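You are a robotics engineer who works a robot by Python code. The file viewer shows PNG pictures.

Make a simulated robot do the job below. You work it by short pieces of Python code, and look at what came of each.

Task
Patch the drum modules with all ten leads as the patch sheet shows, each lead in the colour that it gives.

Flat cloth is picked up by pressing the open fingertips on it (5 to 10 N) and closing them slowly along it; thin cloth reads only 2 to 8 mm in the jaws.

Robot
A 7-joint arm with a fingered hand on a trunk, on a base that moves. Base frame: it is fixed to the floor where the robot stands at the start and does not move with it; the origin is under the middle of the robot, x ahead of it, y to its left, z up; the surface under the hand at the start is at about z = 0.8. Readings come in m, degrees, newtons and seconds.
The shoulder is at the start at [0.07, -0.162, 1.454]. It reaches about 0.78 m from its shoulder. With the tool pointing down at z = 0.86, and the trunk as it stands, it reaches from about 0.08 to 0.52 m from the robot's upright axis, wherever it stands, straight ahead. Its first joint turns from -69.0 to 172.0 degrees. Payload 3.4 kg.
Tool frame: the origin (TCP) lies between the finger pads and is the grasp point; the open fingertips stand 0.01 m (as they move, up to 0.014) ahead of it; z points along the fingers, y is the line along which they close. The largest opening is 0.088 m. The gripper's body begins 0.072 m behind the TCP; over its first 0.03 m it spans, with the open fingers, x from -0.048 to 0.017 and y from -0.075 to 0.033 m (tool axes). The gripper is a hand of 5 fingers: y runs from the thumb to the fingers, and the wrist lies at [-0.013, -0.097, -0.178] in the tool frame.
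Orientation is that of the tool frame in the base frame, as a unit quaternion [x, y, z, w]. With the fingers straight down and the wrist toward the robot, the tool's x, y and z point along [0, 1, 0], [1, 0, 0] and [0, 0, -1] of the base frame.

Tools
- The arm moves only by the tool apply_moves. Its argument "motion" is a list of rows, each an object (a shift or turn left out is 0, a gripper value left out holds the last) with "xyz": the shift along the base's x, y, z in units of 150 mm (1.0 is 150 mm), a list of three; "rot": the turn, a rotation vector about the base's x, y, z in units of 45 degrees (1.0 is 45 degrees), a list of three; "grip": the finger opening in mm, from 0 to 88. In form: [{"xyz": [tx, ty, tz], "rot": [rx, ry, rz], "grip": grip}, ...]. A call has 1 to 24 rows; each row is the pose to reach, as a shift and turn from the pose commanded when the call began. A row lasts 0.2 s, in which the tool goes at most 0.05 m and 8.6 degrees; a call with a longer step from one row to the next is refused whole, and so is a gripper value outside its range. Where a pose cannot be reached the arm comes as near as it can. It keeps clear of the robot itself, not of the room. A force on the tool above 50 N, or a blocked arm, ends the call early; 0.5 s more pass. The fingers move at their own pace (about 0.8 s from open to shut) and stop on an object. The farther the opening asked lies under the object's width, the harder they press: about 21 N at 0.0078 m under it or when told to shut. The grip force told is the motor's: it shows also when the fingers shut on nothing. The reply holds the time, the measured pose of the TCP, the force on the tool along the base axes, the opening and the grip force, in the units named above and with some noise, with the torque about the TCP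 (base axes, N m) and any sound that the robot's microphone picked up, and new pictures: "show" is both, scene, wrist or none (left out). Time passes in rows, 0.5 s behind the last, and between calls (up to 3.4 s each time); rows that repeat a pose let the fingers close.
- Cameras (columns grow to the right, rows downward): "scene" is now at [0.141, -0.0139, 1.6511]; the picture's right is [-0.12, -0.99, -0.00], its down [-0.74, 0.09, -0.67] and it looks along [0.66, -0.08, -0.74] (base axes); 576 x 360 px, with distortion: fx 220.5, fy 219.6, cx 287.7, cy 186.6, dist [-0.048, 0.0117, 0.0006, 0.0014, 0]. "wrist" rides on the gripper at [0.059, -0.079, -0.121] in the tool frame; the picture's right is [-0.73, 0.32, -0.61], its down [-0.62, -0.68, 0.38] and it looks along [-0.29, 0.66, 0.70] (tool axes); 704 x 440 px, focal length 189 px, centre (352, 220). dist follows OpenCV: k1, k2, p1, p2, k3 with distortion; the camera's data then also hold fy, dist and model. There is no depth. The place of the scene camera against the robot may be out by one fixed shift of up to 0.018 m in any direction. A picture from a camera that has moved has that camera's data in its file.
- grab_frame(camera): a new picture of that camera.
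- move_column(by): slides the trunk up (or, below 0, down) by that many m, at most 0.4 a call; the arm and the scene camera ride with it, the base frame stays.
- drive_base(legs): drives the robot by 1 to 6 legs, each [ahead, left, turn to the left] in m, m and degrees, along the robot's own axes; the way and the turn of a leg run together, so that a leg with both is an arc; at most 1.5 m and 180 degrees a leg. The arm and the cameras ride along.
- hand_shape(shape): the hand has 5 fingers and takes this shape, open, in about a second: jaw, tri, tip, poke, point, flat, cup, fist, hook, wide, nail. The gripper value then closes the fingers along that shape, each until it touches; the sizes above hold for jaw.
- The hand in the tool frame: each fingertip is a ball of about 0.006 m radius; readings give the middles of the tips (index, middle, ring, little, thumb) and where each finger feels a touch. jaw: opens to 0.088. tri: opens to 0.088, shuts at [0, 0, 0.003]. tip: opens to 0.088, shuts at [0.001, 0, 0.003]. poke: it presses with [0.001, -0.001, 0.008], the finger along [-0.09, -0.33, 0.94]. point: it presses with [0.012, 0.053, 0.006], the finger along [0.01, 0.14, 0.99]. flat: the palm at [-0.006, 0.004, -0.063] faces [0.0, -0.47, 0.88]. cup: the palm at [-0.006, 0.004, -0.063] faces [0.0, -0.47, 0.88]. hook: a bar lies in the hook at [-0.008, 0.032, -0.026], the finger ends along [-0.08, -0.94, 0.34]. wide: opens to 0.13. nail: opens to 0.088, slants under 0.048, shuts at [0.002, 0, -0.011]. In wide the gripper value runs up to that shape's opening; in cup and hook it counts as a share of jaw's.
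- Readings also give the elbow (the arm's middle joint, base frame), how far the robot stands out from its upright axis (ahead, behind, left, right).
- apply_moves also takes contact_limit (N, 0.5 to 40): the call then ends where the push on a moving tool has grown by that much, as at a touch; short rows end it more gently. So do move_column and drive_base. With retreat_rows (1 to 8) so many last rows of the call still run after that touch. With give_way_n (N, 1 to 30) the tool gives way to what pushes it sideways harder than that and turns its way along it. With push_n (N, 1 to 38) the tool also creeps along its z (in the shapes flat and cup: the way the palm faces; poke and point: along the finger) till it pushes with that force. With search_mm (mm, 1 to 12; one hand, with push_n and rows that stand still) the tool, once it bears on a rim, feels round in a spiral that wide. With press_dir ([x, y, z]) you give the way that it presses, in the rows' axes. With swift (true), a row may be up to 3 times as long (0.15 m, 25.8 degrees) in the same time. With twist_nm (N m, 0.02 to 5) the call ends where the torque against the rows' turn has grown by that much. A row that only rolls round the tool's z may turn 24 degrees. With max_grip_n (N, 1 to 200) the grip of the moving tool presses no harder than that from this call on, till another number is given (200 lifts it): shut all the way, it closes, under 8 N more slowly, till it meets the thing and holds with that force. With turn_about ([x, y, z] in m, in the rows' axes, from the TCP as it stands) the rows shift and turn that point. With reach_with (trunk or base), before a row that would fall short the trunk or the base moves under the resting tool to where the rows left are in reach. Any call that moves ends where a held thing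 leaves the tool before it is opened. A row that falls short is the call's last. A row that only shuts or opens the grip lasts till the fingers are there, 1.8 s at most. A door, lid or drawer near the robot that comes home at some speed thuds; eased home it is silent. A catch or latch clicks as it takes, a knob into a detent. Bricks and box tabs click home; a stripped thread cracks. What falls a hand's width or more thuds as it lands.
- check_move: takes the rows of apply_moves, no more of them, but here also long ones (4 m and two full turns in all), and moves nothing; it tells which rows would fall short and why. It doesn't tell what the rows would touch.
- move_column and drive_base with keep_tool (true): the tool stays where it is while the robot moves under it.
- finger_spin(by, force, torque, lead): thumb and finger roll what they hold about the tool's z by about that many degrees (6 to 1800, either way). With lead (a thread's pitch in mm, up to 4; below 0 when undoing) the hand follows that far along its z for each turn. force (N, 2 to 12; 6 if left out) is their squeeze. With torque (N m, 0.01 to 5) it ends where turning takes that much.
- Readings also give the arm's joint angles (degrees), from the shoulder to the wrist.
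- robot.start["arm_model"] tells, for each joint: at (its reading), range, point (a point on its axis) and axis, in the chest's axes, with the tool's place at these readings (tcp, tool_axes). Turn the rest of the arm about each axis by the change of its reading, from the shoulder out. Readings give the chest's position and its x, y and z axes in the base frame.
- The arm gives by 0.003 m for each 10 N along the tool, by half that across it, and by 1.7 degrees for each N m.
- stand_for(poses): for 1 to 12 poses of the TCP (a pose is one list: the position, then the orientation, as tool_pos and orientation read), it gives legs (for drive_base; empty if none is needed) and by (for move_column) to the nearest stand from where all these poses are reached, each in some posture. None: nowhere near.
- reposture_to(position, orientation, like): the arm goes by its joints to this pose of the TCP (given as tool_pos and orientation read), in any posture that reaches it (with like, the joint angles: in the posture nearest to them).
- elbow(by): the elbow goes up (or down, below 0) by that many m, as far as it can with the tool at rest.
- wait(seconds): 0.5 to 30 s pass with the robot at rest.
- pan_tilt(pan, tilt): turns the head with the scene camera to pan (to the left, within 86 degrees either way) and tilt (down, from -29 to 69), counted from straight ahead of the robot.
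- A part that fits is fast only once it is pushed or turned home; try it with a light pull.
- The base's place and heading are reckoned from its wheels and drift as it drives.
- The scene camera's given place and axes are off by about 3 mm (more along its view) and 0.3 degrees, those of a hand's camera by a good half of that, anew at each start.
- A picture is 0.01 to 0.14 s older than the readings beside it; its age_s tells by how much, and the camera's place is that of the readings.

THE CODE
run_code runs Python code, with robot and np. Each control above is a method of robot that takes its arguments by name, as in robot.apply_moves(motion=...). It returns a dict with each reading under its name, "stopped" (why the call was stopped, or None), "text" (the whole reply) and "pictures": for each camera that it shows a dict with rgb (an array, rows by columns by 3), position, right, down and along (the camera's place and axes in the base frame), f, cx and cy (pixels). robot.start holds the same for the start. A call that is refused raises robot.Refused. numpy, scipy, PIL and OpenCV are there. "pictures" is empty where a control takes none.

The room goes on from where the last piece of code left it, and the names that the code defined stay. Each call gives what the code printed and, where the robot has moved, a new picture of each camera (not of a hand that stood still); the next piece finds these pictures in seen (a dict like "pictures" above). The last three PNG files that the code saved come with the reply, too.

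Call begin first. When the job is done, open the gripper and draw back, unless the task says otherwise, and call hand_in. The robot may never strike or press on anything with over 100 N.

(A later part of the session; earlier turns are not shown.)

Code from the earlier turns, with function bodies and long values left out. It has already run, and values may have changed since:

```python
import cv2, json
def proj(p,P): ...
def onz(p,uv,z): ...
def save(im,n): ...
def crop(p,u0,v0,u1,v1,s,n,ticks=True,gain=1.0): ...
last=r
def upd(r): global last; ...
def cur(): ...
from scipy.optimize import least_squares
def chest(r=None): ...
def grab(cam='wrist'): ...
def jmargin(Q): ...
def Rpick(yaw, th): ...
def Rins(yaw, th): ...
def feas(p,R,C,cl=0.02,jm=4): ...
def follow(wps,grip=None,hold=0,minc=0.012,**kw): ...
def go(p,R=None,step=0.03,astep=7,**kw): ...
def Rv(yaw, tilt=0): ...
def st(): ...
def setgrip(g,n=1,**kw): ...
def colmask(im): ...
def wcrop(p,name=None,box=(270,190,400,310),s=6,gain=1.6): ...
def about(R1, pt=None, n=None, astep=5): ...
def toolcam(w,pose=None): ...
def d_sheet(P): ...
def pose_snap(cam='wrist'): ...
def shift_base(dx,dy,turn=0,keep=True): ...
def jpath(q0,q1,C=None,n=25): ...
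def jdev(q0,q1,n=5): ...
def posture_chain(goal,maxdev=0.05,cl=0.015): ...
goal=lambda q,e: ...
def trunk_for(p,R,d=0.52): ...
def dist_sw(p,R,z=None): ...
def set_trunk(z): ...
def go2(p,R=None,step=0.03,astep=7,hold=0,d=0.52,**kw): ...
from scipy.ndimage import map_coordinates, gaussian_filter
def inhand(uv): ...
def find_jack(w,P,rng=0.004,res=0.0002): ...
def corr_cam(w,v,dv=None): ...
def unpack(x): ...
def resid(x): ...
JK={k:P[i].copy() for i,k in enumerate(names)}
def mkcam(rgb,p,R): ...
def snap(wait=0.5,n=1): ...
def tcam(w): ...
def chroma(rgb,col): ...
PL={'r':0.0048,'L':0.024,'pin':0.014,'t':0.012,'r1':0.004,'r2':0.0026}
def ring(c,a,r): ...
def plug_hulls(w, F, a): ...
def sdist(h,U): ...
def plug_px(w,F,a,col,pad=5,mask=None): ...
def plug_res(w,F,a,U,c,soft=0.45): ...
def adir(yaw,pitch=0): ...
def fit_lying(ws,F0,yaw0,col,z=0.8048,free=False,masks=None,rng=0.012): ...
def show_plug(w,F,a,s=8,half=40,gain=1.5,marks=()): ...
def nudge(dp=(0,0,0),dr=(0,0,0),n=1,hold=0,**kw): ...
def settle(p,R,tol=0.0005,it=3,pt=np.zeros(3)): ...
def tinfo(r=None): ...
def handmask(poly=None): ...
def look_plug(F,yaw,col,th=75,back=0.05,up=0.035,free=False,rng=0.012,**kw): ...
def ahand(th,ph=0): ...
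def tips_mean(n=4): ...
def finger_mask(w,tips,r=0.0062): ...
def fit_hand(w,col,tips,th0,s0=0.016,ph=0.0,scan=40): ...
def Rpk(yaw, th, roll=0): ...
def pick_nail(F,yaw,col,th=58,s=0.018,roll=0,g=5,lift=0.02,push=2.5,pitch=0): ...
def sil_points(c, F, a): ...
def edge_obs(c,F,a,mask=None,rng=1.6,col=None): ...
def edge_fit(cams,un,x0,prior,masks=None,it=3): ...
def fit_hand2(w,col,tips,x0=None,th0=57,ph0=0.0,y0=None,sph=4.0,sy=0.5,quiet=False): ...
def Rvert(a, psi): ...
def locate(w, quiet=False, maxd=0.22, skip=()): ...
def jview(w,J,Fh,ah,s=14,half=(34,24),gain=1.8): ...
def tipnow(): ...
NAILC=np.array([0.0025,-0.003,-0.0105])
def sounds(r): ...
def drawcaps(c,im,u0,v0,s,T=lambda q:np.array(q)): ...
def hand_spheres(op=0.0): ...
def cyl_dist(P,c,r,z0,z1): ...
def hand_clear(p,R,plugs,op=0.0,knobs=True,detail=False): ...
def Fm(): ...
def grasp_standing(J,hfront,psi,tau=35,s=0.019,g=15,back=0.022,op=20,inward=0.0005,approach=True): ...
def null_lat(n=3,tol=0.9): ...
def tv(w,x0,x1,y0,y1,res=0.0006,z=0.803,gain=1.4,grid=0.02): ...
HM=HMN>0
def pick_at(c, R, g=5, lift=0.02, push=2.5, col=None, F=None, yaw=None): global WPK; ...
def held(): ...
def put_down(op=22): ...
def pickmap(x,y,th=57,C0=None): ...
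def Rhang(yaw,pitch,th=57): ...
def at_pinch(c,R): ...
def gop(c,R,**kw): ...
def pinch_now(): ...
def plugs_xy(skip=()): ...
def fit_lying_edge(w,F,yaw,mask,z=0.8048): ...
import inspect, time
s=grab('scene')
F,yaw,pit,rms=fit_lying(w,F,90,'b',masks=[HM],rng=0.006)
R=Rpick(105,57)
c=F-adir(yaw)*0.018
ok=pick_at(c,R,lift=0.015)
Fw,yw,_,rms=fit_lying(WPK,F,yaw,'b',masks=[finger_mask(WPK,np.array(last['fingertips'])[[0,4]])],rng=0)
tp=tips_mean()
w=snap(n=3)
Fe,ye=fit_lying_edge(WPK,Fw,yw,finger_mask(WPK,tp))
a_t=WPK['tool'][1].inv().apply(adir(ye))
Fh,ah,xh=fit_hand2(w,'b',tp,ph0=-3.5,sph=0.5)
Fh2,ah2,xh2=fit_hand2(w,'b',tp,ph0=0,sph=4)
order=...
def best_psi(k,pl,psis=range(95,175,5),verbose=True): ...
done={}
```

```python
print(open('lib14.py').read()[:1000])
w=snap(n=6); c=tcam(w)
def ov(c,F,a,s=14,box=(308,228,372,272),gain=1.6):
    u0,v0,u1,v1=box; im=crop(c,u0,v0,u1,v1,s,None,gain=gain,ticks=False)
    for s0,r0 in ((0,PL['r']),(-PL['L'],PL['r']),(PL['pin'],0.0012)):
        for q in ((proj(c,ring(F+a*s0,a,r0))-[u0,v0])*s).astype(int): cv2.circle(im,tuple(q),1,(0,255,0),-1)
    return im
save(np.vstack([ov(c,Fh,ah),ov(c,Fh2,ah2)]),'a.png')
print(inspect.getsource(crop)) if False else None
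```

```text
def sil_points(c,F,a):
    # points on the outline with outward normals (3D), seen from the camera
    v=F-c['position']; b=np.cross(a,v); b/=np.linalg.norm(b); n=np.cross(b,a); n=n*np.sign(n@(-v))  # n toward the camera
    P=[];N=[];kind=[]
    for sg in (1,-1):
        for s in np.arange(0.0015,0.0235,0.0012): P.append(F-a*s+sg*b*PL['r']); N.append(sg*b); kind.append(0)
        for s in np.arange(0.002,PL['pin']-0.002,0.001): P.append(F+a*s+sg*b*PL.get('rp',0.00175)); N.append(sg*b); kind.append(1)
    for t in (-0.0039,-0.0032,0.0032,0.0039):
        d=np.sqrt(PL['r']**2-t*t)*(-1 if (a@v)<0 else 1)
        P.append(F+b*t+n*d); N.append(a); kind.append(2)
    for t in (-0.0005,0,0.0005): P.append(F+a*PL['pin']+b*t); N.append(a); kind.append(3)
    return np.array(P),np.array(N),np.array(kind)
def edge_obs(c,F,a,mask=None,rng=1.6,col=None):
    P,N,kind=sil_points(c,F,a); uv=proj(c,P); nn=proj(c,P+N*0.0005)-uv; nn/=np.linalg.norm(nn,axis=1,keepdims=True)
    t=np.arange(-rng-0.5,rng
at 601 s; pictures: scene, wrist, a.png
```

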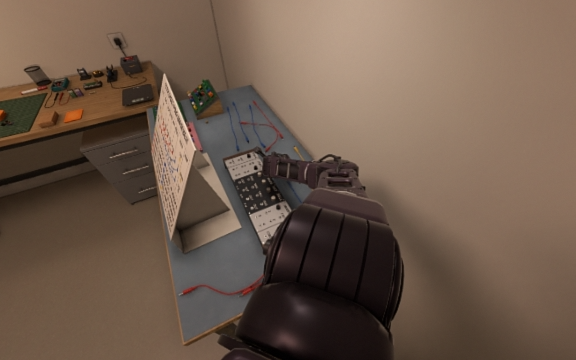

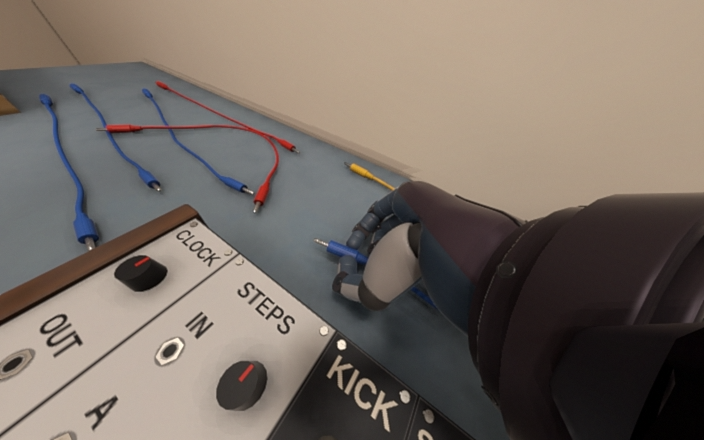

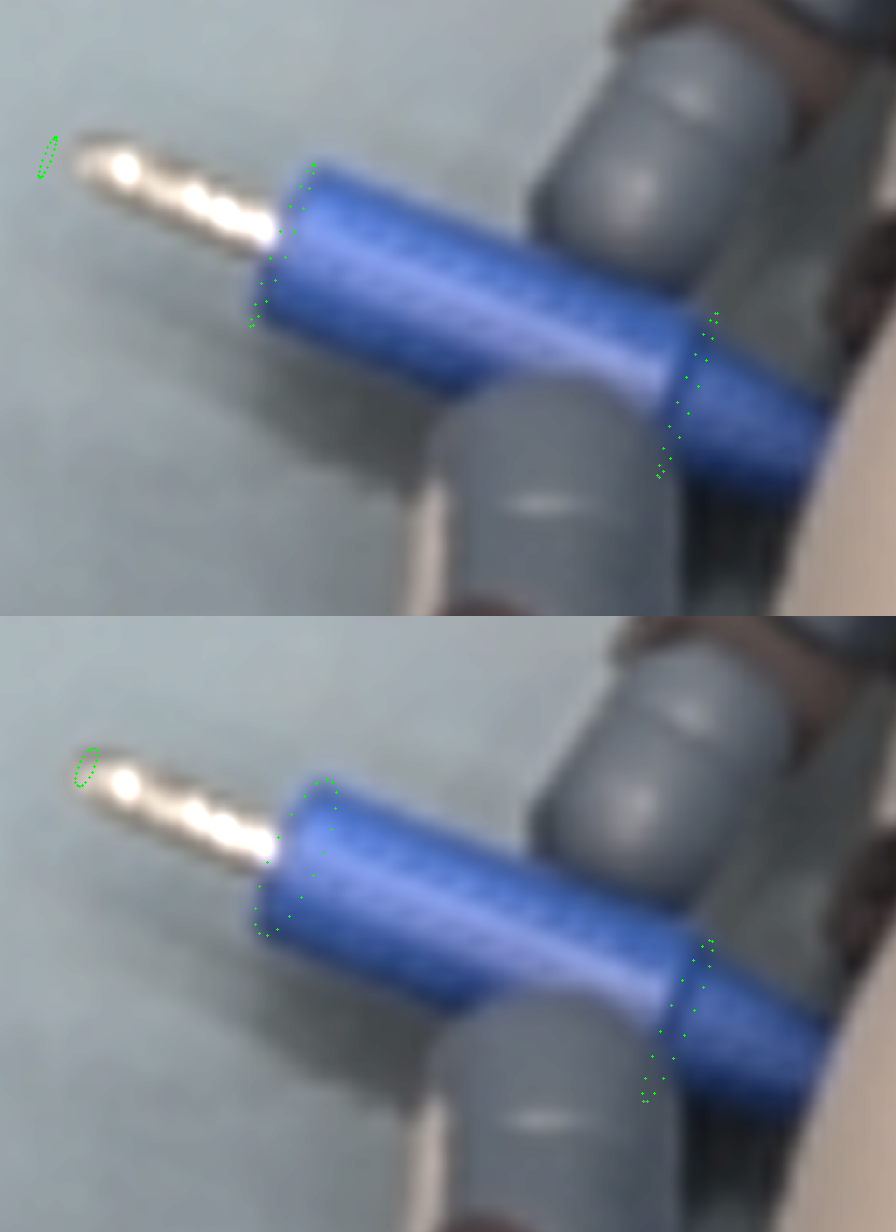

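```python
src='''
_sil0=globals().get('_sil0',sil_points)
def sil_points(c,F,a):
    P,N,kind=_sil0(c,F,a)
    v=F-c['position']; b=np.cross(a,v); b/=np.linalg.norm(b); n=np.cross(b,a); n=n*np.sign(n@(-v))
    ts=np.array([-0.002,-0.001,0,0.001,0.002]); Q=F-a*PL.get('Ls',PL['L'])+ts[:,None]*b+np.sqrt(PL['r']**2-ts**2)[:,None]*n
    return np.vstack([P,Q]),np.vstack([N,np.tile(-a,(5,1))]),np.r_[kind,[4]*5]
def hres(c,F,a,mask,rng=1.2):
    E,nn,ok,kind=edge_obs(c,F,a,mask,rng=rng); P,_,_=sil_points(c,F,a); r=((E-proj(c,P))*nn).sum(1)
    return {k:(int((ok&(kind==k)).sum()),round(float(np.median(r[ok&(kind==k)])),2) if (ok&(kind==k)).any() else None) for k in range(5)}
def ov(c,F,a,s=10,box=None,gain=1.6):
    if box is None:
        m=np.round(proj(c,F-a*0.006)[0]).astype(int); box=(m[0]-32,m[1]-24,m[0]+32,m[1]+24)
    u0,v0,u1,v1=box; im=crop(c,u0,v0,u1,v1,s,None,gain=gain,ticks=False)
    for s0,r0 in ((0,PL['r']),(-PL['L'],PL['r']),(PL['pin'],0.0012)):
        for q in ((proj(c,ring(F+a*s0,a,r0))-[u0,v0])*s).astype(int): cv2.circle(im,tuple(q),1,(0,255,0),-1)
    return im
def table_phi(col,F,yaw,tp):
    m=finger_mask(WPK,tp); Fw,yw,_,rms=fit_lying(WPK,F,yaw,col,masks=[m],rng=0.003); Fe,ye=fit_lying_edge(WPK,Fw,yw,m)
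    a_t=WPK['tool'][1].inv().apply(adir(ye)); return float(np.degrees(np.arcsin(a_t[1])))
def seat(col,php=0.0,sph=4.0,th0=57,w=None,tp=None,n=4,verbose=True):
    global Fh,ah,xh,WS
    tp=tips_mean(3) if tp is None else tp; w=w or snap(n=n); WS=w; c=tcam(w); m=finger_mask(w,tp); mid=tp.mean(0)
    import io,contextlib
    def un(x):
        a=ahand(x[0],x[3]); n=ahand(x[0]-90); return mid+a*x[1]/1000+n*x[2]/1000+np.array([0,x[4]/1000,0]),a
    cand=[]
    for d in (-8,-4,0,4,8):
        with contextlib.redirect_stdout(io.StringIO()):
            x0=np.r_[fit_hand(w,col,tp,th0,ph=php+d,scan=28)[2],php+d,0]
        x,ob,s=edge_fit([c],un,x0,lambda y:np.array([(y[3]-php)/sph,y[4]/0.5])*2,[m])
        E,nn,ok,kind=edge_obs(c,*un(x),m,rng=1.2); P,_,_=sil_points(c,*un(x)); r=((E-proj(c,P))*nn).sum(1)
        sc=(np.exp(-0.5*(r/0.45)**2)*ok*np.where(kind>=2,2.5,1)).sum()-0.5*((x[3]-php)/sph)**2
        cand.append((sc,x))
    if verbose: print('  cands',[(round(sc,1),np.round(x[[0,3]],1).tolist()) for sc,x in cand])
    xh=max(cand,key=lambda t:t[0])[1]; Fh,ah=un(xh)
    print('  seat: theta %.1f front %.1f out %.1f phi %.1f dy %.1f'%tuple(xh),'tip',Fh+ah*PL['pin'],hres(c,Fh,ah,m))
    return ov(c,Fh,ah)
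'''
open('lib19.py','w').write(src); exec(src)
print(hres(WPK,Fe,adir(ye),finger_mask(WPK,tp),rng=1.6))
print(table_phi('b',F,100,tp))
im=seat('b',php=6.7,w=w,tp=tp)
save(np.hstack([im,ov(WPK,Fe,adir(ye))]),'a.png')
```

```text
{0: (21, 0.1), 1: (14, -0.5), 2: (4, -0.1), 3: (1, 0.1), 4: (2, -0.8)}
6.884207281512659
  cands [(np.float64(42.2), [53.9, 7.7]), (np.float64(39.1), [53.4, 7.8]), (np.float64(39.5), [47.3, 8.4]), (np.float64(32.3), [46.2, 11.7]), (np.float64(43.8), [41.2, 14.0])]
  seat: theta 41.2 front 22.3 out 2.7 phi 14.0 dy 0.0 tip [0.0238 0.0062 0.0172] {0: (23, 0.0), 1: (12, -0.4), 2: (4, 0.05), 3: (3, 0.0), 4: (1, 0.1)}
at 601 s; pictures: a.png
```

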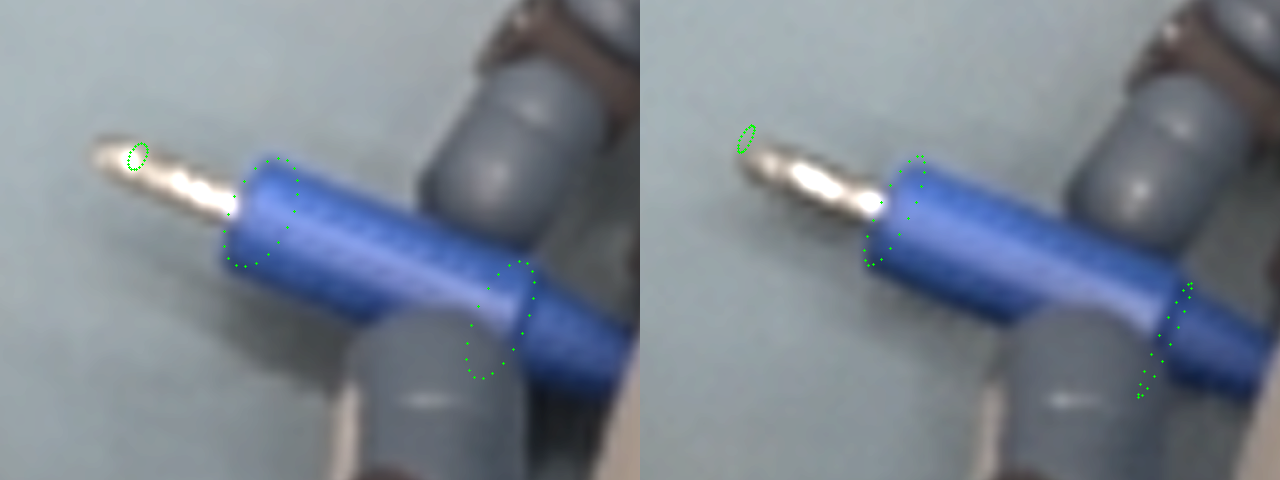

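```python
src='''
sil_points=_sil0
def prof_line(c,P0,P1,ts,halfw=0.7):
    uv=proj(c,[P0,P1]); d=uv[1]-uv[0]; d/=np.linalg.norm(d); n=np.array([-d[1],d[0]]); im=c['rgb'].astype(float)
    S=uv[1]+ts[:,None,None]*d+np.array([-halfw,0,halfw])[None,:,None]*n
    return np.stack([map_coordinates(im[...,k],[S[...,1],S[...,0]],order=3,mode='nearest').mean(1) for k in range(3)],-1),uv[1],d
def tip_px(c,F,a):
    ts=np.arange(-7,5.01,0.1); pr,o,d=prof_line(c,F,F+a*PL['pin'],ts,0.6)
    bg=np.median(pr[ts>2],0); D=np.linalg.norm(pr-bg,axis=1); thr=max(7,2.0*D[ts>2].max())
    k=np.where((D>thr)&(ts<=2))[0]
    if len(k)==0: return None,0
    i=k[-1]; lvl=D[max(i-10,0)]; j=np.where(D[:i+1]>max(0.5*lvl,min(thr,lvl)))[0][-1]
    return o+d*ts[j],D[ts>2].max()
def shoulder_pts(c,F,a,ts=np.array([-0.002,-0.001,0,0.001,0.002])):
    v=F-c['position']; b=np.cross(a,v); b/=np.linalg.norm(b); n=np.cross(b,a); n=n*np.sign(n@(-v))
    return F-a*PL['L']+ts[:,None]*b+np.sqrt(PL['r']**2-ts**2)[:,None]*n
def shoulder_px(c,F,a,m):
    ts=np.arange(-3,3.01,0.1); out=[]
    for i,Q in enumerate(shoulder_pts(c,F,a)):
        pr,o,d=prof_line(c,Q+a*0.004,Q,ts,0.3); q=np.round(o+d*ts[::10,None]).astype(int)
        if m[q[:,1],q[:,0]].any(): continue
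        g=pr.sum(1); g=g[:-10]-g[10:]; j=g.argmax()
        if 0<j<len(g)-1 and g[j]>15: out.append((i,o+d*ts[j+5],d))
    return out
def seat(col,php=0.0,sph=5.0,th0=57,w=None,tp=None,n=4,verbose=True):
    global Fh,ah,xh,WS,FAM
    tp=tips_mean(3) if tp is None else tp; w=w or snap(n=n); WS=w; c=tcam(w); m=finger_mask(w,tp); mid=tp.mean(0)
    import io,contextlib
    def un(x,ph):
        a=ahand(x[0],ph); n=ahand(x[0]-90); return mid+a*x[1]/1000+n*x[2]/1000,a
    with contextlib.redirect_stdout(io.StringIO()): x=fit_hand(w,col,tp,th0,ph=php,scan=32)[2]
    global sil_points
    def sp(c,F,a):
        P,N,k=_sil0(c,F,a); return P[k<3],N[k<3],k[k<3]
    sil_points=sp
    try:
        x,ob,s=edge_fit([c],lambda y:un(y,php),x,lambda y:np.zeros(0),[m]); E,nn,ok,kind=ob[0]
        phs=np.arange(-14,14.1,1.0); X=np.zeros((len(phs),3)); i0=np.abs(phs-php).argmin()
        for rng_ in (range(i0,len(phs)),range(i0,-1,-1)):
            y=x.copy()
            for i in rng_:
                f=lambda y:(((proj(c,sp(c,*un(y,phs[i]))[0])-E)*nn).sum(1)*np.where(kind>=2,1.6,np.where(kind==1,0.7,1))/0.5)[ok]
                y=least_squares(f,y,loss='soft_l1',jac=lambda y:np.stack([(f(y+np.eye(3)[k]*0.05)-f(y-np.eye(3)[k]*0.05))/0.1 for k in range(3)],1),max_nfev=8).x; X[i]=y
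    finally: sil_points=_sil0
    FAM=lambda ph:un([np.interp(ph,phs,X[:,k]) for k in range(3)],ph)
    T,nz=tip_px(c,*FAM(-2.)); SHD=shoulder_px(c,*FAM(php),m); g=np.arange(-14,14.01,0.25); rt=np.zeros(len(g)); rs=np.zeros(len(g))
    for i,ph in enumerate(g):
        F,a=FAM(ph); uv=proj(c,[F,F+a*PL['pin']]); d=uv[1]-uv[0]; d/=np.linalg.norm(d)
        if T is not None: rt[i]=(T-uv[1])@d-PL.get('tb',0.3)
        if SHD: Q=proj(c,shoulder_pts(c,F,a)); rs[i]=np.median([(e-Q[k])@dd for k,e,dd in SHD])-PL.get('sb',-0.5)
    cost=(rt/(0.4+0.1*nz))**2+(rs/0.4)**2+((g-php)/sph)**2; ph=g[cost.argmin()]; Fh,ah=FAM(ph); xh=np.r_[[np.interp(ph,phs,X[:,k]) for k in range(3)],ph]
    if verbose: print('  tip says %.1f (bg noise %.1f), shoulder says %.1f (n %d);'%(g[np.abs(rt).argmin()],nz,g[np.abs(rs).argmin()],len(SHD)),'seat: theta %.1f front %.1f out %.1f phi %.1f'%tuple(xh),'tip',Fh+ah*PL['pin'])
    return ov(c,Fh,ah)
'''
open('lib20.py','w').write(src); exec(src)
t0=time.time(); im=seat('b',php=3,w=w,tp=tp); print(time.time()-t0)
for ph in (0,2,4,6,8): F_,a_=FAM(ph); print(ph,F_+a_*0.014)
save(im,'a.png')
```

```text
tip says 3.0 (bg noise 3.3), shoulder says 6.0 (n 1); seat: theta 56.0 front 19.6 out 2.5 phi 5.0 tip [0.0291 0.0003 0.0097]
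3.437541961669922
0 [ 0.0315 -0.0026  0.0055]
2 [ 0.0306 -0.0015  0.0072]
4 [ 0.0296 -0.0003  0.0089]
6 [0.0285 0.0009 0.0106]
8 [0.0274 0.0021 0.0123]
at 601 s; pictures: a.png
```

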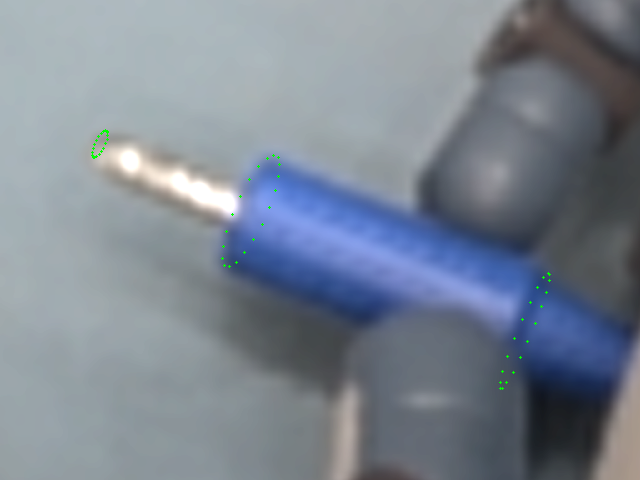

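```python
C0=chest()
def fm(c,R,z=1.445):
    Q,E=feas(at_pinch(c,R),R,(np.r_[C0[0][:2],z],C0[1]),cl=0.015,jm=1)
    return -1 if len(Q)==0 else jmargin(Q).max()
for c in ([0.60,-0.2,1.05],[0.56,-0.28,1.22],[0.45,-0.32,1.22],[0.36,-0.33,1.2],[0.35,-0.33,1.15],[0.39,-0.28,1.11],[0.44,-0.2,1.04]):
    print(c)
    for pit in (30,45,60):
        print('  ',pit,' '.join('%d:%.0f'%(y,fm(c,Rhang(y,pit))) for y in range(60,200,15)))
```

```text
[0.6, -0.2, 1.05]
   30 60:15 75:14 90:21 105:28 120:28 135:31 150:34 165:32 180:-1 195:-1
   45 60:16 75:14 90:25 105:31 120:29 135:32 150:35 165:-1 180:-1 195:-1
   60 60:18 75:16 90:20 105:34 120:33 135:35 150:30 165:-1 180:-1 195:-1
[0.56, -0.28, 1.22]
   30 60:4 75:-1 90:-1 105:-1 120:-1 135:-1 150:11 165:19 180:24 195:-1
   45 60:4 75:3 90:-1 105:-1 120:-1 135:-1 150:-1 165:15 180:18 195:-1
   60 60:3 75:2 90:5 105:9 120:4 135:1 150:4 165:15 180:18 195:-1
[0.45, -0.32, 1.22]
   30 60:-1 75:-1 90:-1 105:-1 120:-1 135:-1 150:-1 165:-1 180:8 195:16
   45 60:-1 75:-1 90:-1 105:-1 120:-1 135:-1 150:-1 165:5 180:15 195:22
   60 60:-1 75:-1 90:-1 105:-1 120:4 135:5 150:2 165:5 180:14 195:20
[0.36, -0.33, 1.2]
   30 60:-1 75:-1 90:-1 105:-1 120:-1 135:-1 150:-1 165:-1 180:-1 195:8
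   45 60:-1 75:-1 90:-1 105:-1 120:-1 135:-1 150:-1 165:3 180:9 195:16
   60 60:-1 75:-1 90:-1 105:-1 120:2 135:9 150:9 165:12 180:17 195:24
[0.35, -0.33, 1.15]
   30 60:-1 75:-1 90:-1 105:-1 120:-1 135:2 150:2 165:4 180:9 195:15
   45 60:-1 75:-1 90:-1 105:-1 120:-1 135:11 150:11 165:13 180:18 195:25
   60 60:-1 75:-1 90:-1 105:-1 120:-1 135:21 150:21 165:23 180:23 195:29
[0.39, -0.28, 1.11]
   30 60:-1 75:-1 90:-1 105:-1 120:12 135:13 150:15 165:19 180:25 195:29
   45 60:-1 75:-1 90:-1 105:-1 120:18 135:22 150:21 165:22 180:29 195:30
   60 60:-1 75:-1 90:-1 105:-1 120:13 135:27 150:25 165:25 180:28 195:29
[0.44, -0.2, 1.04]
   30 60:-1 75:-1 90:3 105:13 120:35 135:34 150:34 165:36 180:39 195:40
   45 60:-1 75:5 90:3 105:16 120:35 135:34 150:35 165:36 180:36 195:25
   60 60:10 75:7 90:6 105:13 120:31 135:38 150:39 165:38 180:24 195:5
at 601 s; pictures: none, as the robot has not moved
```

```python
def route(wps,step=0.025,astep=6,need=True,**kw):
    for c,R in wps:
        r=gop(c,R,step=step,astep=astep,**kw)
        if r['stopped'] or (need and not held()): print('STOP at',c,r['stopped'],held()); st(); return False
    return True
ok=route([([0.622,-0.04,0.87],Rhang(108,10)),([0.61,-0.15,1.0],Rhang(125,35)),([0.595,-0.24,1.11],Rhang(150,50))]); st()
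if ok: ok=route([([0.55,-0.32,1.225],Rhang(172,60))]); st()
```

```text
t 612.1 p [0.5859, -0.2338, 1.1049] F [-0.5, -0.5, -0.3] grip 0.0021 3.0 J [-46.1, 12.9, 47.5, 92.4, -23.1, 30.8, 145.0] elb [0.649, -0.6417, 1.2258] chest z 1.4438 clr 0.055 
t 616.1 p [0.5411, -0.3128, 1.223] F [-0.2, 0.6, 0.1] grip 0.0021 2.9 J [-63.3, 13.1, 51.0, 111.1, -16.5, 45.8, 155.3] elb [0.6896, -0.6806, 1.2963] chest z 1.4433 clr 0.044
at 616 s; pictures: scene, wrist
```

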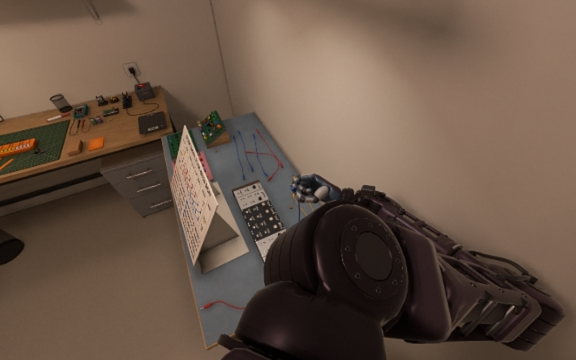

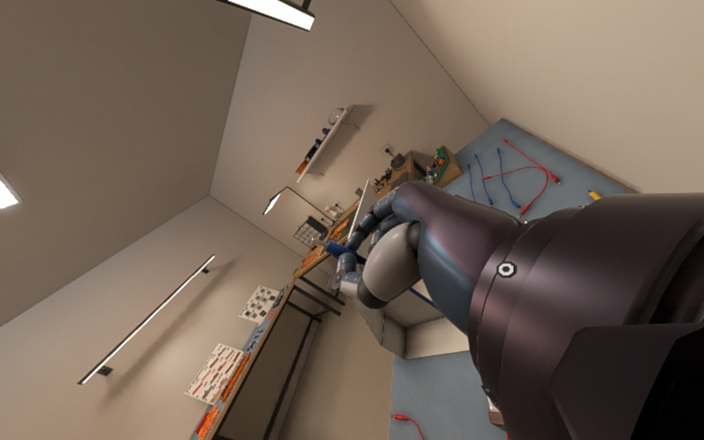

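```python
tinfo()
ok=route([([0.45,-0.33,1.228],Rhang(183,60)),([0.35,-0.345,1.20],Rhang(192,60))]); st(); tinfo()
upd(robot.pan_tilt(pan=-30,tilt=69)); upd(robot.wait(seconds=1.5))
s=grab('scene'); w=snap(n=2)
save(np.hstack([crop(s,140,60,440,340,2,None,gain=1.3),wcrop(w,None,box=(300,205,393,298),s=6)[:560].repeat(1,0) if False else cv2.resize(wcrop(w,None,box=(300,205,393,298),s=6),(560,560))]),'a.png')
```

```text
p [0.5411, -0.3128, 1.223] F [-0.2, 0.6, 0.1] w 0.0021 2.9 tips [0.003, 0.0055, -0.01] [0.0034, -0.0111, -0.0111] touch [[0.0022, 0.0027, -0.0067], None, None, None, [0.0009, -0.007, -0.0065]] 
t 621.3 p [0.3396, -0.3417, 1.1969] F [-0.7, 0.9, -0.7] grip 0.0021 3.1 J [-50.2, 25.3, 22.2, 123.4, -29.3, 27.4, 152.3] elb [0.6864, -0.6043, 1.2497] chest z 1.4439 clr 0.049 
  p [0.3396, -0.3417, 1.1969] F [-0.7, 0.9, -0.7] w 0.0021 3.1 tips [0.003, 0.0055, -0.01] [0.0034, -0.0111, -0.0111] touch [[0.0022, 0.0022, -0.0073], None, None, None, [0.0008, -0.0073, -0.0072]]
at 626 s; pictures: scene, wrist, a.png
```

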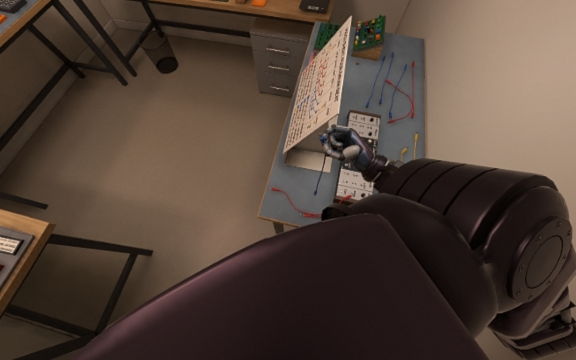

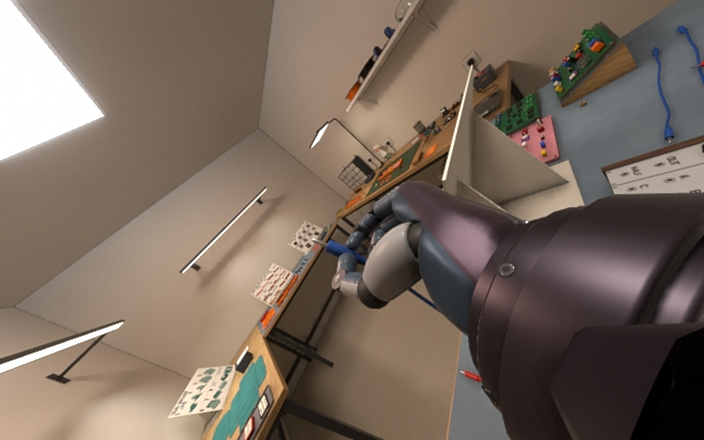

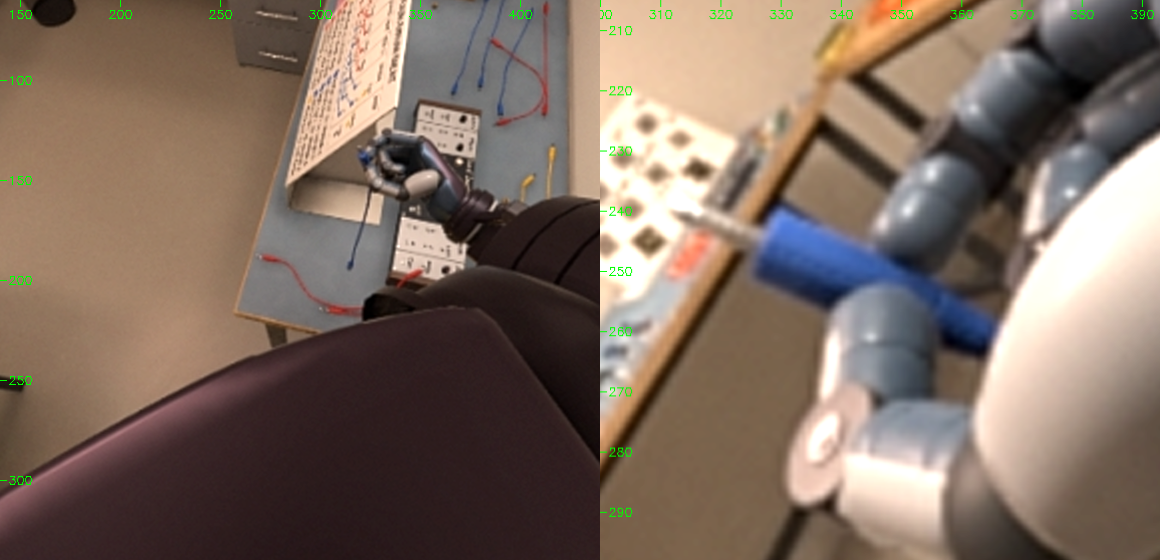

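```python
print(onz(s,(315,194),0.855), pinch_now())
ok=route([([0.345,-0.345,1.165],Rhang(192,60)),([0.37,-0.29,1.135],Rhang(188,55)),([0.405,-0.235,1.09],Rhang(185,45)),([0.45,-0.17,1.03],Rhang(180,25))],step=0.015); st(); tinfo()
s=grab('scene'); w=snap(n=2)
save(np.hstack([crop(s,240,80,440,240,4,None,gain=1.3),cv2.resize(wcrop(w,None,box=(300,205,393,298),s=6),(640,640))]),'a.png')
```

```text
[[ 0.3626 -0.342   0.855 ]] [ 0.3508 -0.3422  1.1987]
t 633.1 p [0.4431, -0.1646, 1.0192] F [0.1, 0.5, 0.0] grip 0.0021 3.2 J [-31.5, 42.1, 15.9, 79.5, -39.6, 23.1, 148.7] elb [0.6634, -0.4775, 1.2405] chest z 1.4448 clr 0.072 
  p [0.4431, -0.1646, 1.0192] F [0.1, 0.5, 0.0] w 0.0021 3.2 tips [0.003, 0.0055, -0.01] [0.0034, -0.0111, -0.0111] touch [[0.0013, 0.002, -0.0069], None, None, None, [0.0016, -0.0067, -0.0065]]
at 634 s; pictures: scene, wrist, a.png
```

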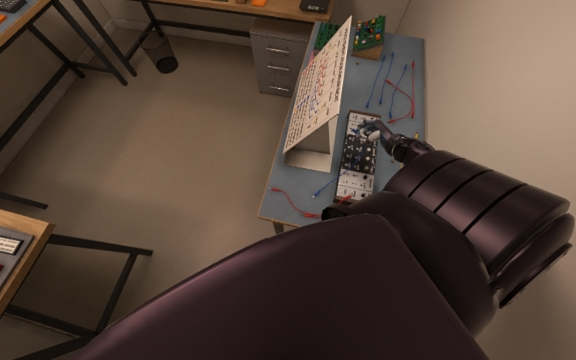

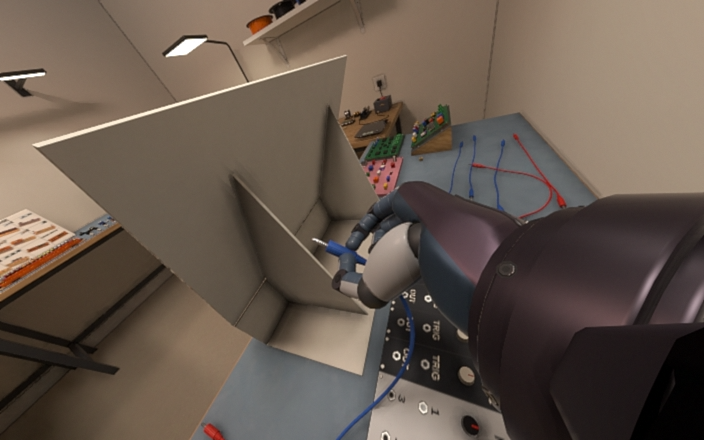

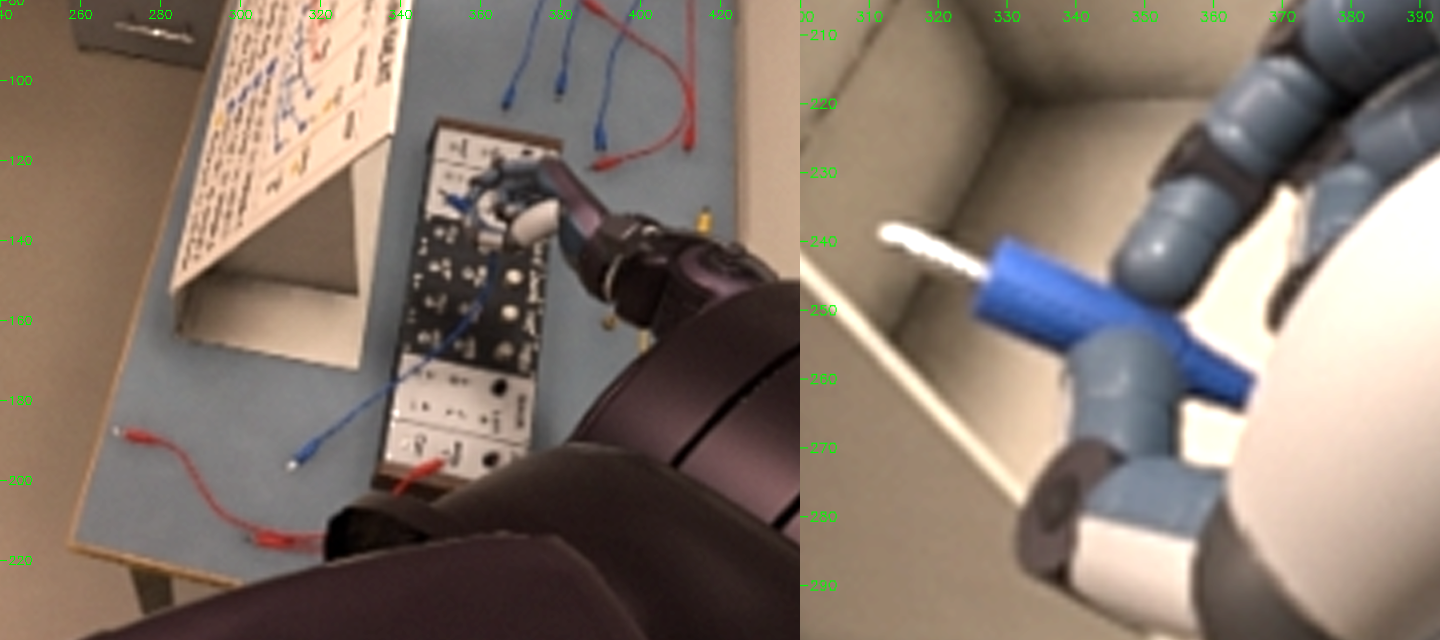

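```python
print(onz(s,(314,195),0.805),onz(s,(320,190),0.805))
ok=route([([0.465,-0.135,0.985],Rhang(175,-20)),([0.462,-0.11,0.94],Rhang(165,-60)),([0.46,-0.105,0.905],Rhang(155,-90))],step=0.015); st(); tinfo()
im=seat('b',php=3)
s=grab('scene')
save(np.hstack([cv2.resize(crop(s,240,80,440,240,3,None,gain=1.3),(600,480)),im]),'a.png')
```

```text
[[ 0.3618 -0.3282  0.805 ]] [[ 0.3805 -0.3022  0.805 ]]
STOP at [0.462, -0.11, 0.94] stopped in row 4: the held thing left the tool; the commanded pose is now the measured one False
t 637.9 p [0.4678, -0.1194, 0.9497] F [-0.5, 0.1, -0.5] grip 0.0 3.4 J [14.7, 62.8, -52.3, 81.8, 18.6, -59.0, 93.5] elb [0.5969, -0.3339, 1.2907] chest z 1.4441 clr 0.019 stopped in row 4: the held thing left the tool; the commanded pose is now the measured one
t 637.9 p [0.4678, -0.1194, 0.9497] F [-0.5, 0.1, -0.5] grip 0.0 3.4 J [14.7, 62.8, -52.3, 81.8, 18.6, -59.0, 93.5] elb [0.5969, -0.3339, 1.2907] chest z 1.4441 clr 0.019 stopped in row 4: the held thing left the tool; the commanded pose is now the measured one
  p [0.4678, -0.1194, 0.9497] F [-0.5, 0.1, -0.5] w 0.0 3.4 tips [0.0035, 0.0014, -0.0101] [0.0017, -0.0068, -0.012] touch None stopped in row 4: the held thing left the tool; the commanded pose is now the measured one
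  tip says -14.0 (bg noise 0.0), shoulder says -14.0 (n 0); seat: theta 69.7 front 16.8 out 8.3 phi 3.0 tip [ 0.0285 -0.0009  0.0075]
at 640 s; pictures: scene, wrist, a.png
```

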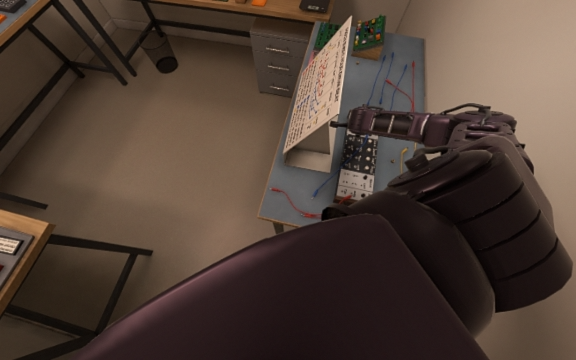

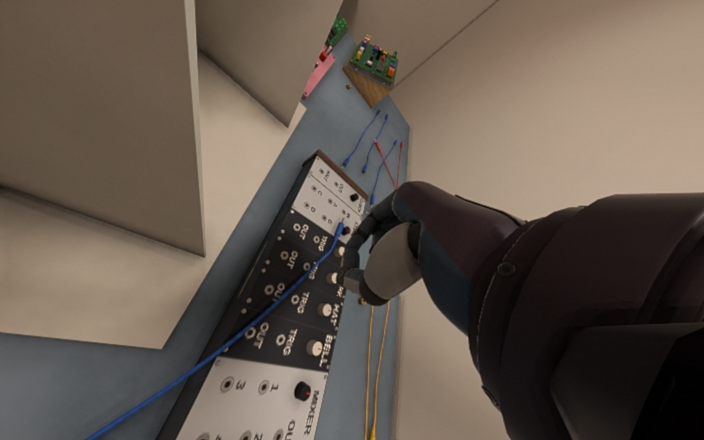

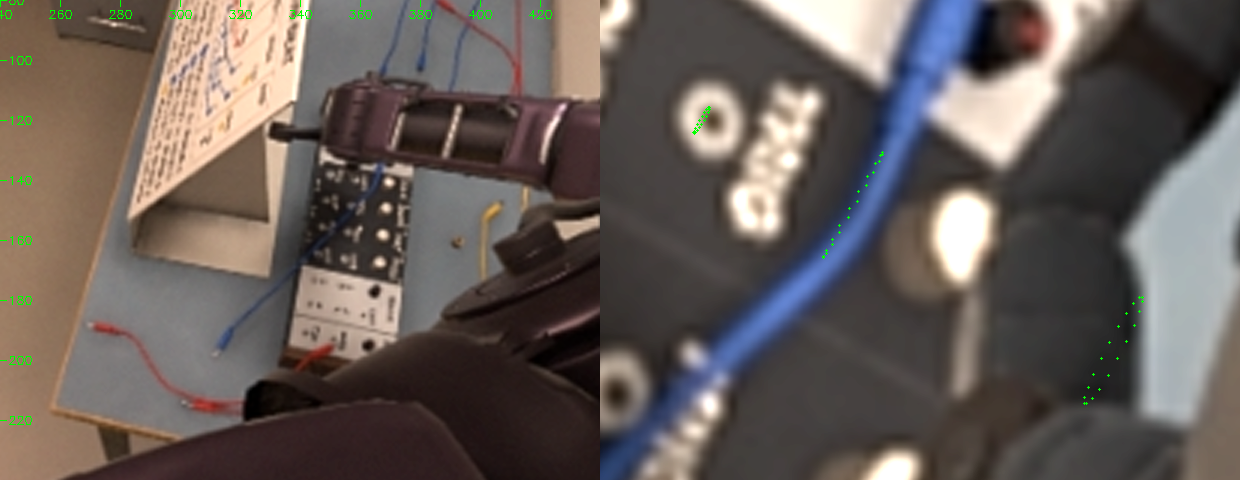

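```python
setgrip(22)
gop([0.49,-0.12,0.97],Rhang(165,-10)); gop([0.50,-0.07,0.92],Rpick(120,65)); st()
w=snap(n=2)
save(cv2.resize(w['rgb'],None,fx=2,fy=2,interpolation=cv2.INTER_CUBIC)[200:880,0:1000],'w.png')
```

```text
t 644.9 p [0.5, -0.0669, 0.9095] F [0.3, -0.5, 0.2] grip 0.0222 0.0 J [8.2, 47.2, -31.4, 57.7, 2.8, -51.1, 141.0] elb [0.5634, -0.3701, 1.2294] chest z 1.4437 clr 0.012
at 645 s; pictures: scene, wrist, w.png
```

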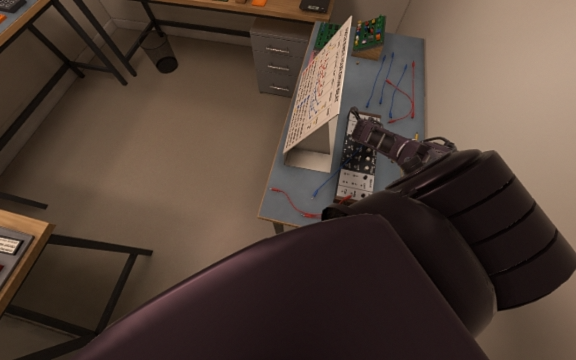

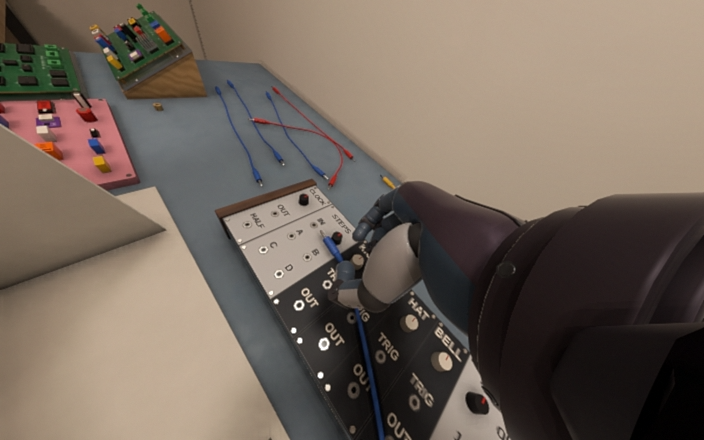

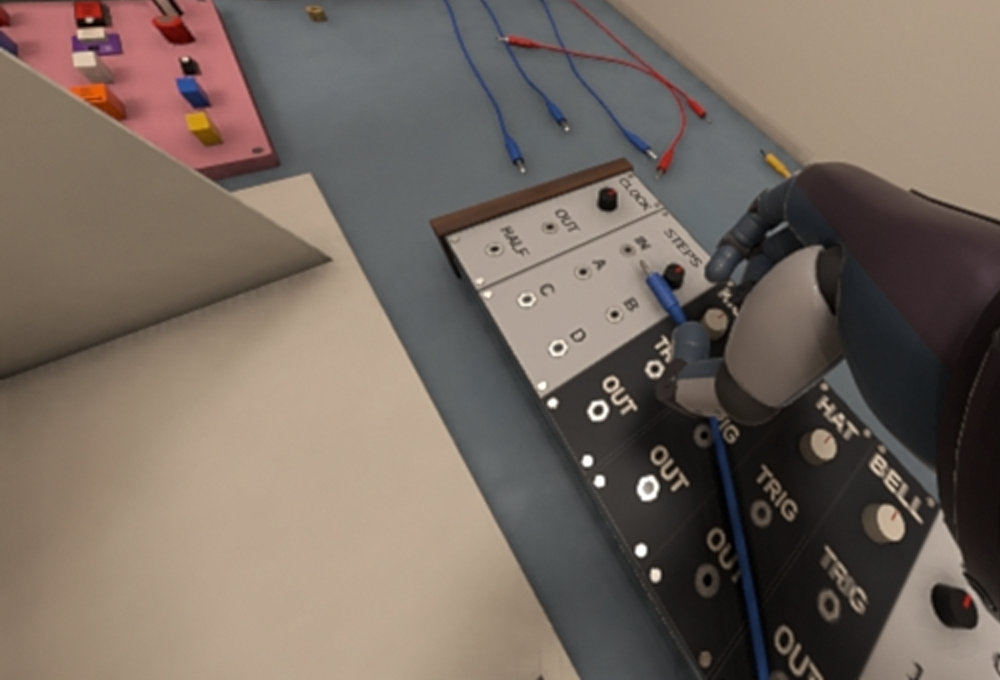

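```python
KN0=w
route([([0.50,-0.12,0.94],Rpick(150,65)),([0.46,-0.2,0.93],Rpick(195,65)),([0.40,-0.275,0.87],Rpick(235,65))],need=False); st()
w=snap(n=2); F,yaw,pit,rms=fit_lying(w,[0.368,-0.316],235,'b',masks=[HM],rng=0.015); print(F,yaw,rms)
save(np.hstack([show_plug(w,F,adir(yaw)),cv2.resize(tv(w,0.28,0.46,-0.42,-0.24),(640,640))]),'a.png')
```

```text
t 651.1 p [0.3939, -0.2751, 0.8629] F [0.1, -0.5, -0.2] grip 0.0222 0.0 J [-8.2, 44.4, -22.6, 59.5, -56.1, 34.2, 112.5] elb [0.5994, -0.421, 1.2154] chest z 1.4437 clr 0.079 
[ 0.3642 -0.3306  0.8048] 252.95761184205764 0.2073878067738558
at 652 s; pictures: scene, wrist, a.png
```

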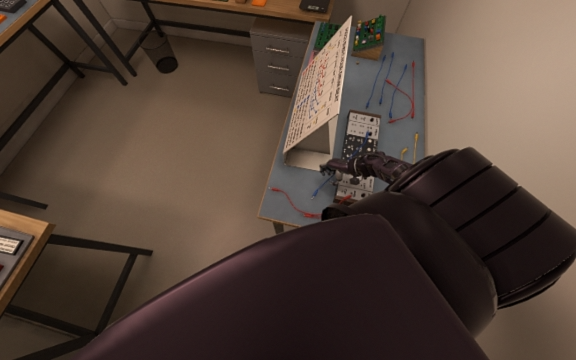

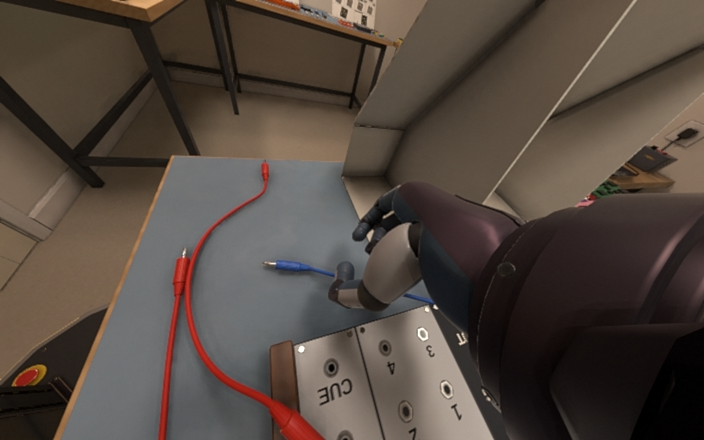

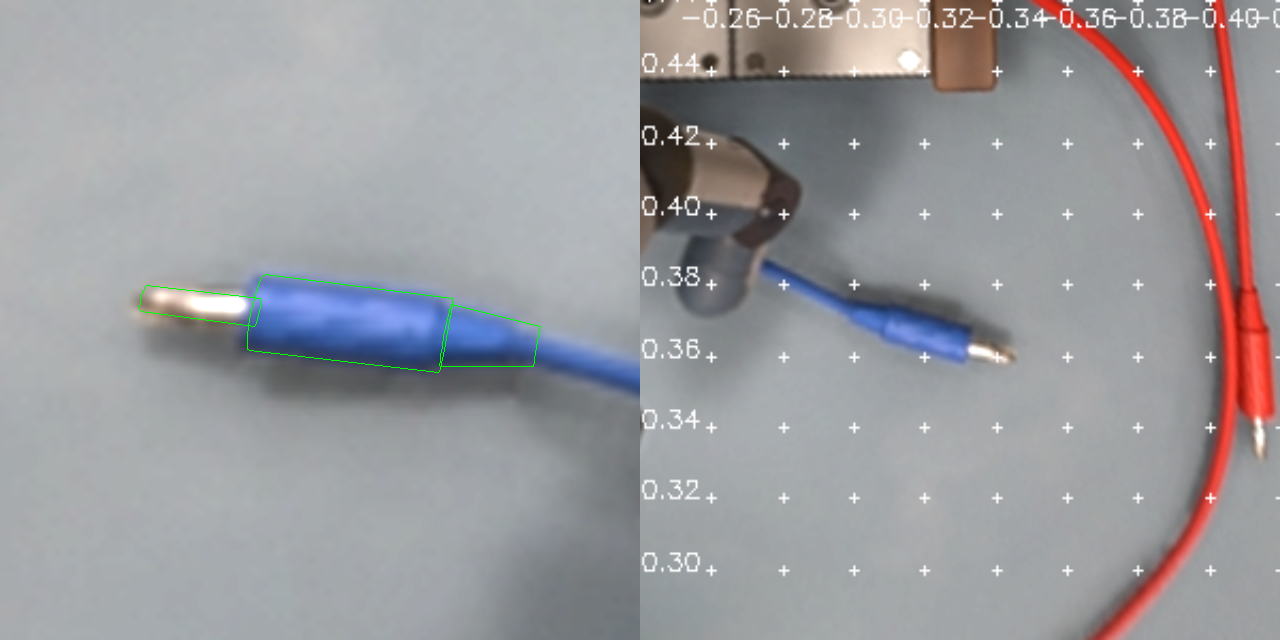

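```python
src='''
def tstate(tag=''):
    T=np.array(last['fingertips'])[[0,4]]; t=last.get('touch') or [None]*5
    s_=tag+' w %.1f f %.1f Fz %.1f sep %.1f'%(last['grip_width']*1000,last['grasp_force'],Fm()[2],np.linalg.norm(T[0]-T[1])*1000)
    s_+=' I%s T%s'%(np.round(T[0]*1000,1),np.round(T[1]*1000,1))
    for i in range(5):
        if t[i] is not None: s_+=' t%d%s'%(i,np.round((np.array(t[i])-np.array(last['fingertips'][i]))*1000,1))
    print(s_)
def pick2(c,R,g=5,lift=0.008,push=2.5,op=None,verbose=True,dy=-0.002,nrows=4):
    global WPK
    pt=np.array(c)-R.apply([0.002,dy,-0.0082])
    go2(pt+[0,0,0.014],R,grip=op); settle(pt+[0,0,0.007],R,tol=0.0007,it=2)
    r=nudge([0,0,-0.011],n=5,contact_limit=2.5)
    upd(robot.apply_moves(motion=[{}]*4,push_n=push,press_dir=[0,0,-1]))
    if verbose: tstate('  down %.1f'%((cur()[0][2]-pt[2])*1000))
    upd(robot.apply_moves(motion=[{'grip':0}]*nrows,push_n=push,press_dir=[0,0,-1],max_grip_n=g))
    if verbose: tstate('  shut %.1f'%((cur()[0][2]-pt[2])*1000))
    r=nudge([0,0,lift],n=max(3,int(lift/0.005)),hold=2)
    if verbose: tstate('  lift')
    return r['stopped'] is None and held()
def relook(F,yaw,col,rng=0.006,z=0.8048):
    w=snap(n=1); F,yaw,pit,rms=fit_lying(w,F,yaw,col,z=z,masks=[HM],rng=rng); print('  plug',np.round(F,4),'yaw %.1f rms %.2f'%(yaw,rms)); return F,yaw,w
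'''
open('lib21.py','w').write(src); exec(src)
ims=[]
for roll,push in ((0,2.5),(4,2.5),(4,6)):
    R=Rpk(yaw,57,roll); c=F-adir(yaw)*0.016
    print(roll,push,hand_clear(c-R.apply([0.002,-0.002,-0.0082]),R,{},0.011))
    ok=pick2(c,R,push=push); 
    upd(robot.wait(seconds=3)); tstate('  3s'); ims.append(wcrop(snap(),None,box=(305,215,375,285),s=6))
    put_down(); nudge(-adir(yaw)*0.012); F,yaw,w=relook(F,yaw,'b')
save(np.hstack(ims),'a.png')
```

```text
0 2.5 (np.float64(0.006347644119863776), 'case')
  down -1.2 w 22.7 f 0.1 Fz 2.0 sep 35.4 I[  1.9  17.1 -11.3] T[  1.6 -18.3 -11.9] t4[-3.2 -2.3  6.3]
  shut -1.8 w 2.9 f 5.4 Fz 3.2 sep 19.0 I[  3.2   4.2 -10.2] T[  2.5 -14.7 -12.3] t0[ 0.  -3.4  1.7] t4[-0.8  4.8  3.4]
  lift w 1.2 f 3.2 Fz 0.3 sep 18.1 I[  3.4   3.8 -10.3] T[  1.8 -14.2 -10.8] t0[-0.5 -3.8  0.4] t4[0.1 5.1 0.8]
  3s w 1.2 f 2.5 Fz -0.1 sep 18.1 I[  3.4   3.8 -10.3] T[  1.8 -14.2 -10.8] t0[-0.4 -4.3  0.9] t4[0.2 4.9 1.4]
  plug [ 0.365  -0.3331  0.8048] yaw 254.0 rms 0.25
4 2.5 (np.float64(0.002558698672911466), 'case')
  down 0.1 w 22.3 f 0.1 Fz 1.7 sep 36.0 I[  2.2  18.4 -10.2] T[  2.9 -17.5 -12.4] t4[-4.1 -3.1  6.9]
  shut -0.4 w 3.6 f 3.4 Fz 2.7 sep 18.8 I[  3.6   6.4 -10.5] T[  2.6 -12.3 -12.3] t0[-0.7 -4.3  1.6] t4[-0.2  5.6  2.7]
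  lift w 2.5 f 3.0 Fz -0.0 sep 18.2 I[  3.6   6.4 -10.5] T[  2.  -11.7 -10.2] t0[-1.5 -4.5  2.9] t4[-1.1  4.9  1.1]
  3s w 2.5 f 3.3 Fz -0.1 sep 18.2 I[  3.6   6.4 -10.5] T[  2.  -11.7 -10.2] t0[-1.6 -4.2  1.7] t4[-0.6  5.1  0.9]
  plug [ 0.3621 -0.3325  0.8048] yaw 255.8 rms 0.26
4 6 (np.float64(0.004532427206835478), 'case')
  down 0.8 w 22.8 f 0.1 Fz 4.3 sep 35.3 I[  1.7  16.9 -10.5] T[  1.8 -18.4 -11.1] t4[-3.3 -1.7  5.3]
  shut -0.5 w 4.2 f 5.2 Fz 5.9 sep 16.8 I[ 4.6  3.4 -9.9] T[  2.6 -13.2 -11.8] t0[-0.8 -2.7  1.1] t4[-0.7  2.9  4.6]
  lift w 2.8 f 3.0 Fz -0.2 sep 16.9 I[  3.3   4.3 -10. ] T[  2.5 -12.4 -12.2] t0[-1.4 -3.   1.1] t4[-0.7  3.2  1.9]
  3s w 2.8 f 2.6 Fz -0.2 sep 16.9 I[  3.3   4.3 -10. ] T[  2.5 -12.4 -12.2] t0[-1.3 -3.2  1.5] t4[0.3 3.2 1.8]
  plug [ 0.3625 -0.3343  0.8048] yaw 256.4 rms 0.26
at 708 s; pictures: scene, wrist, a.png
```

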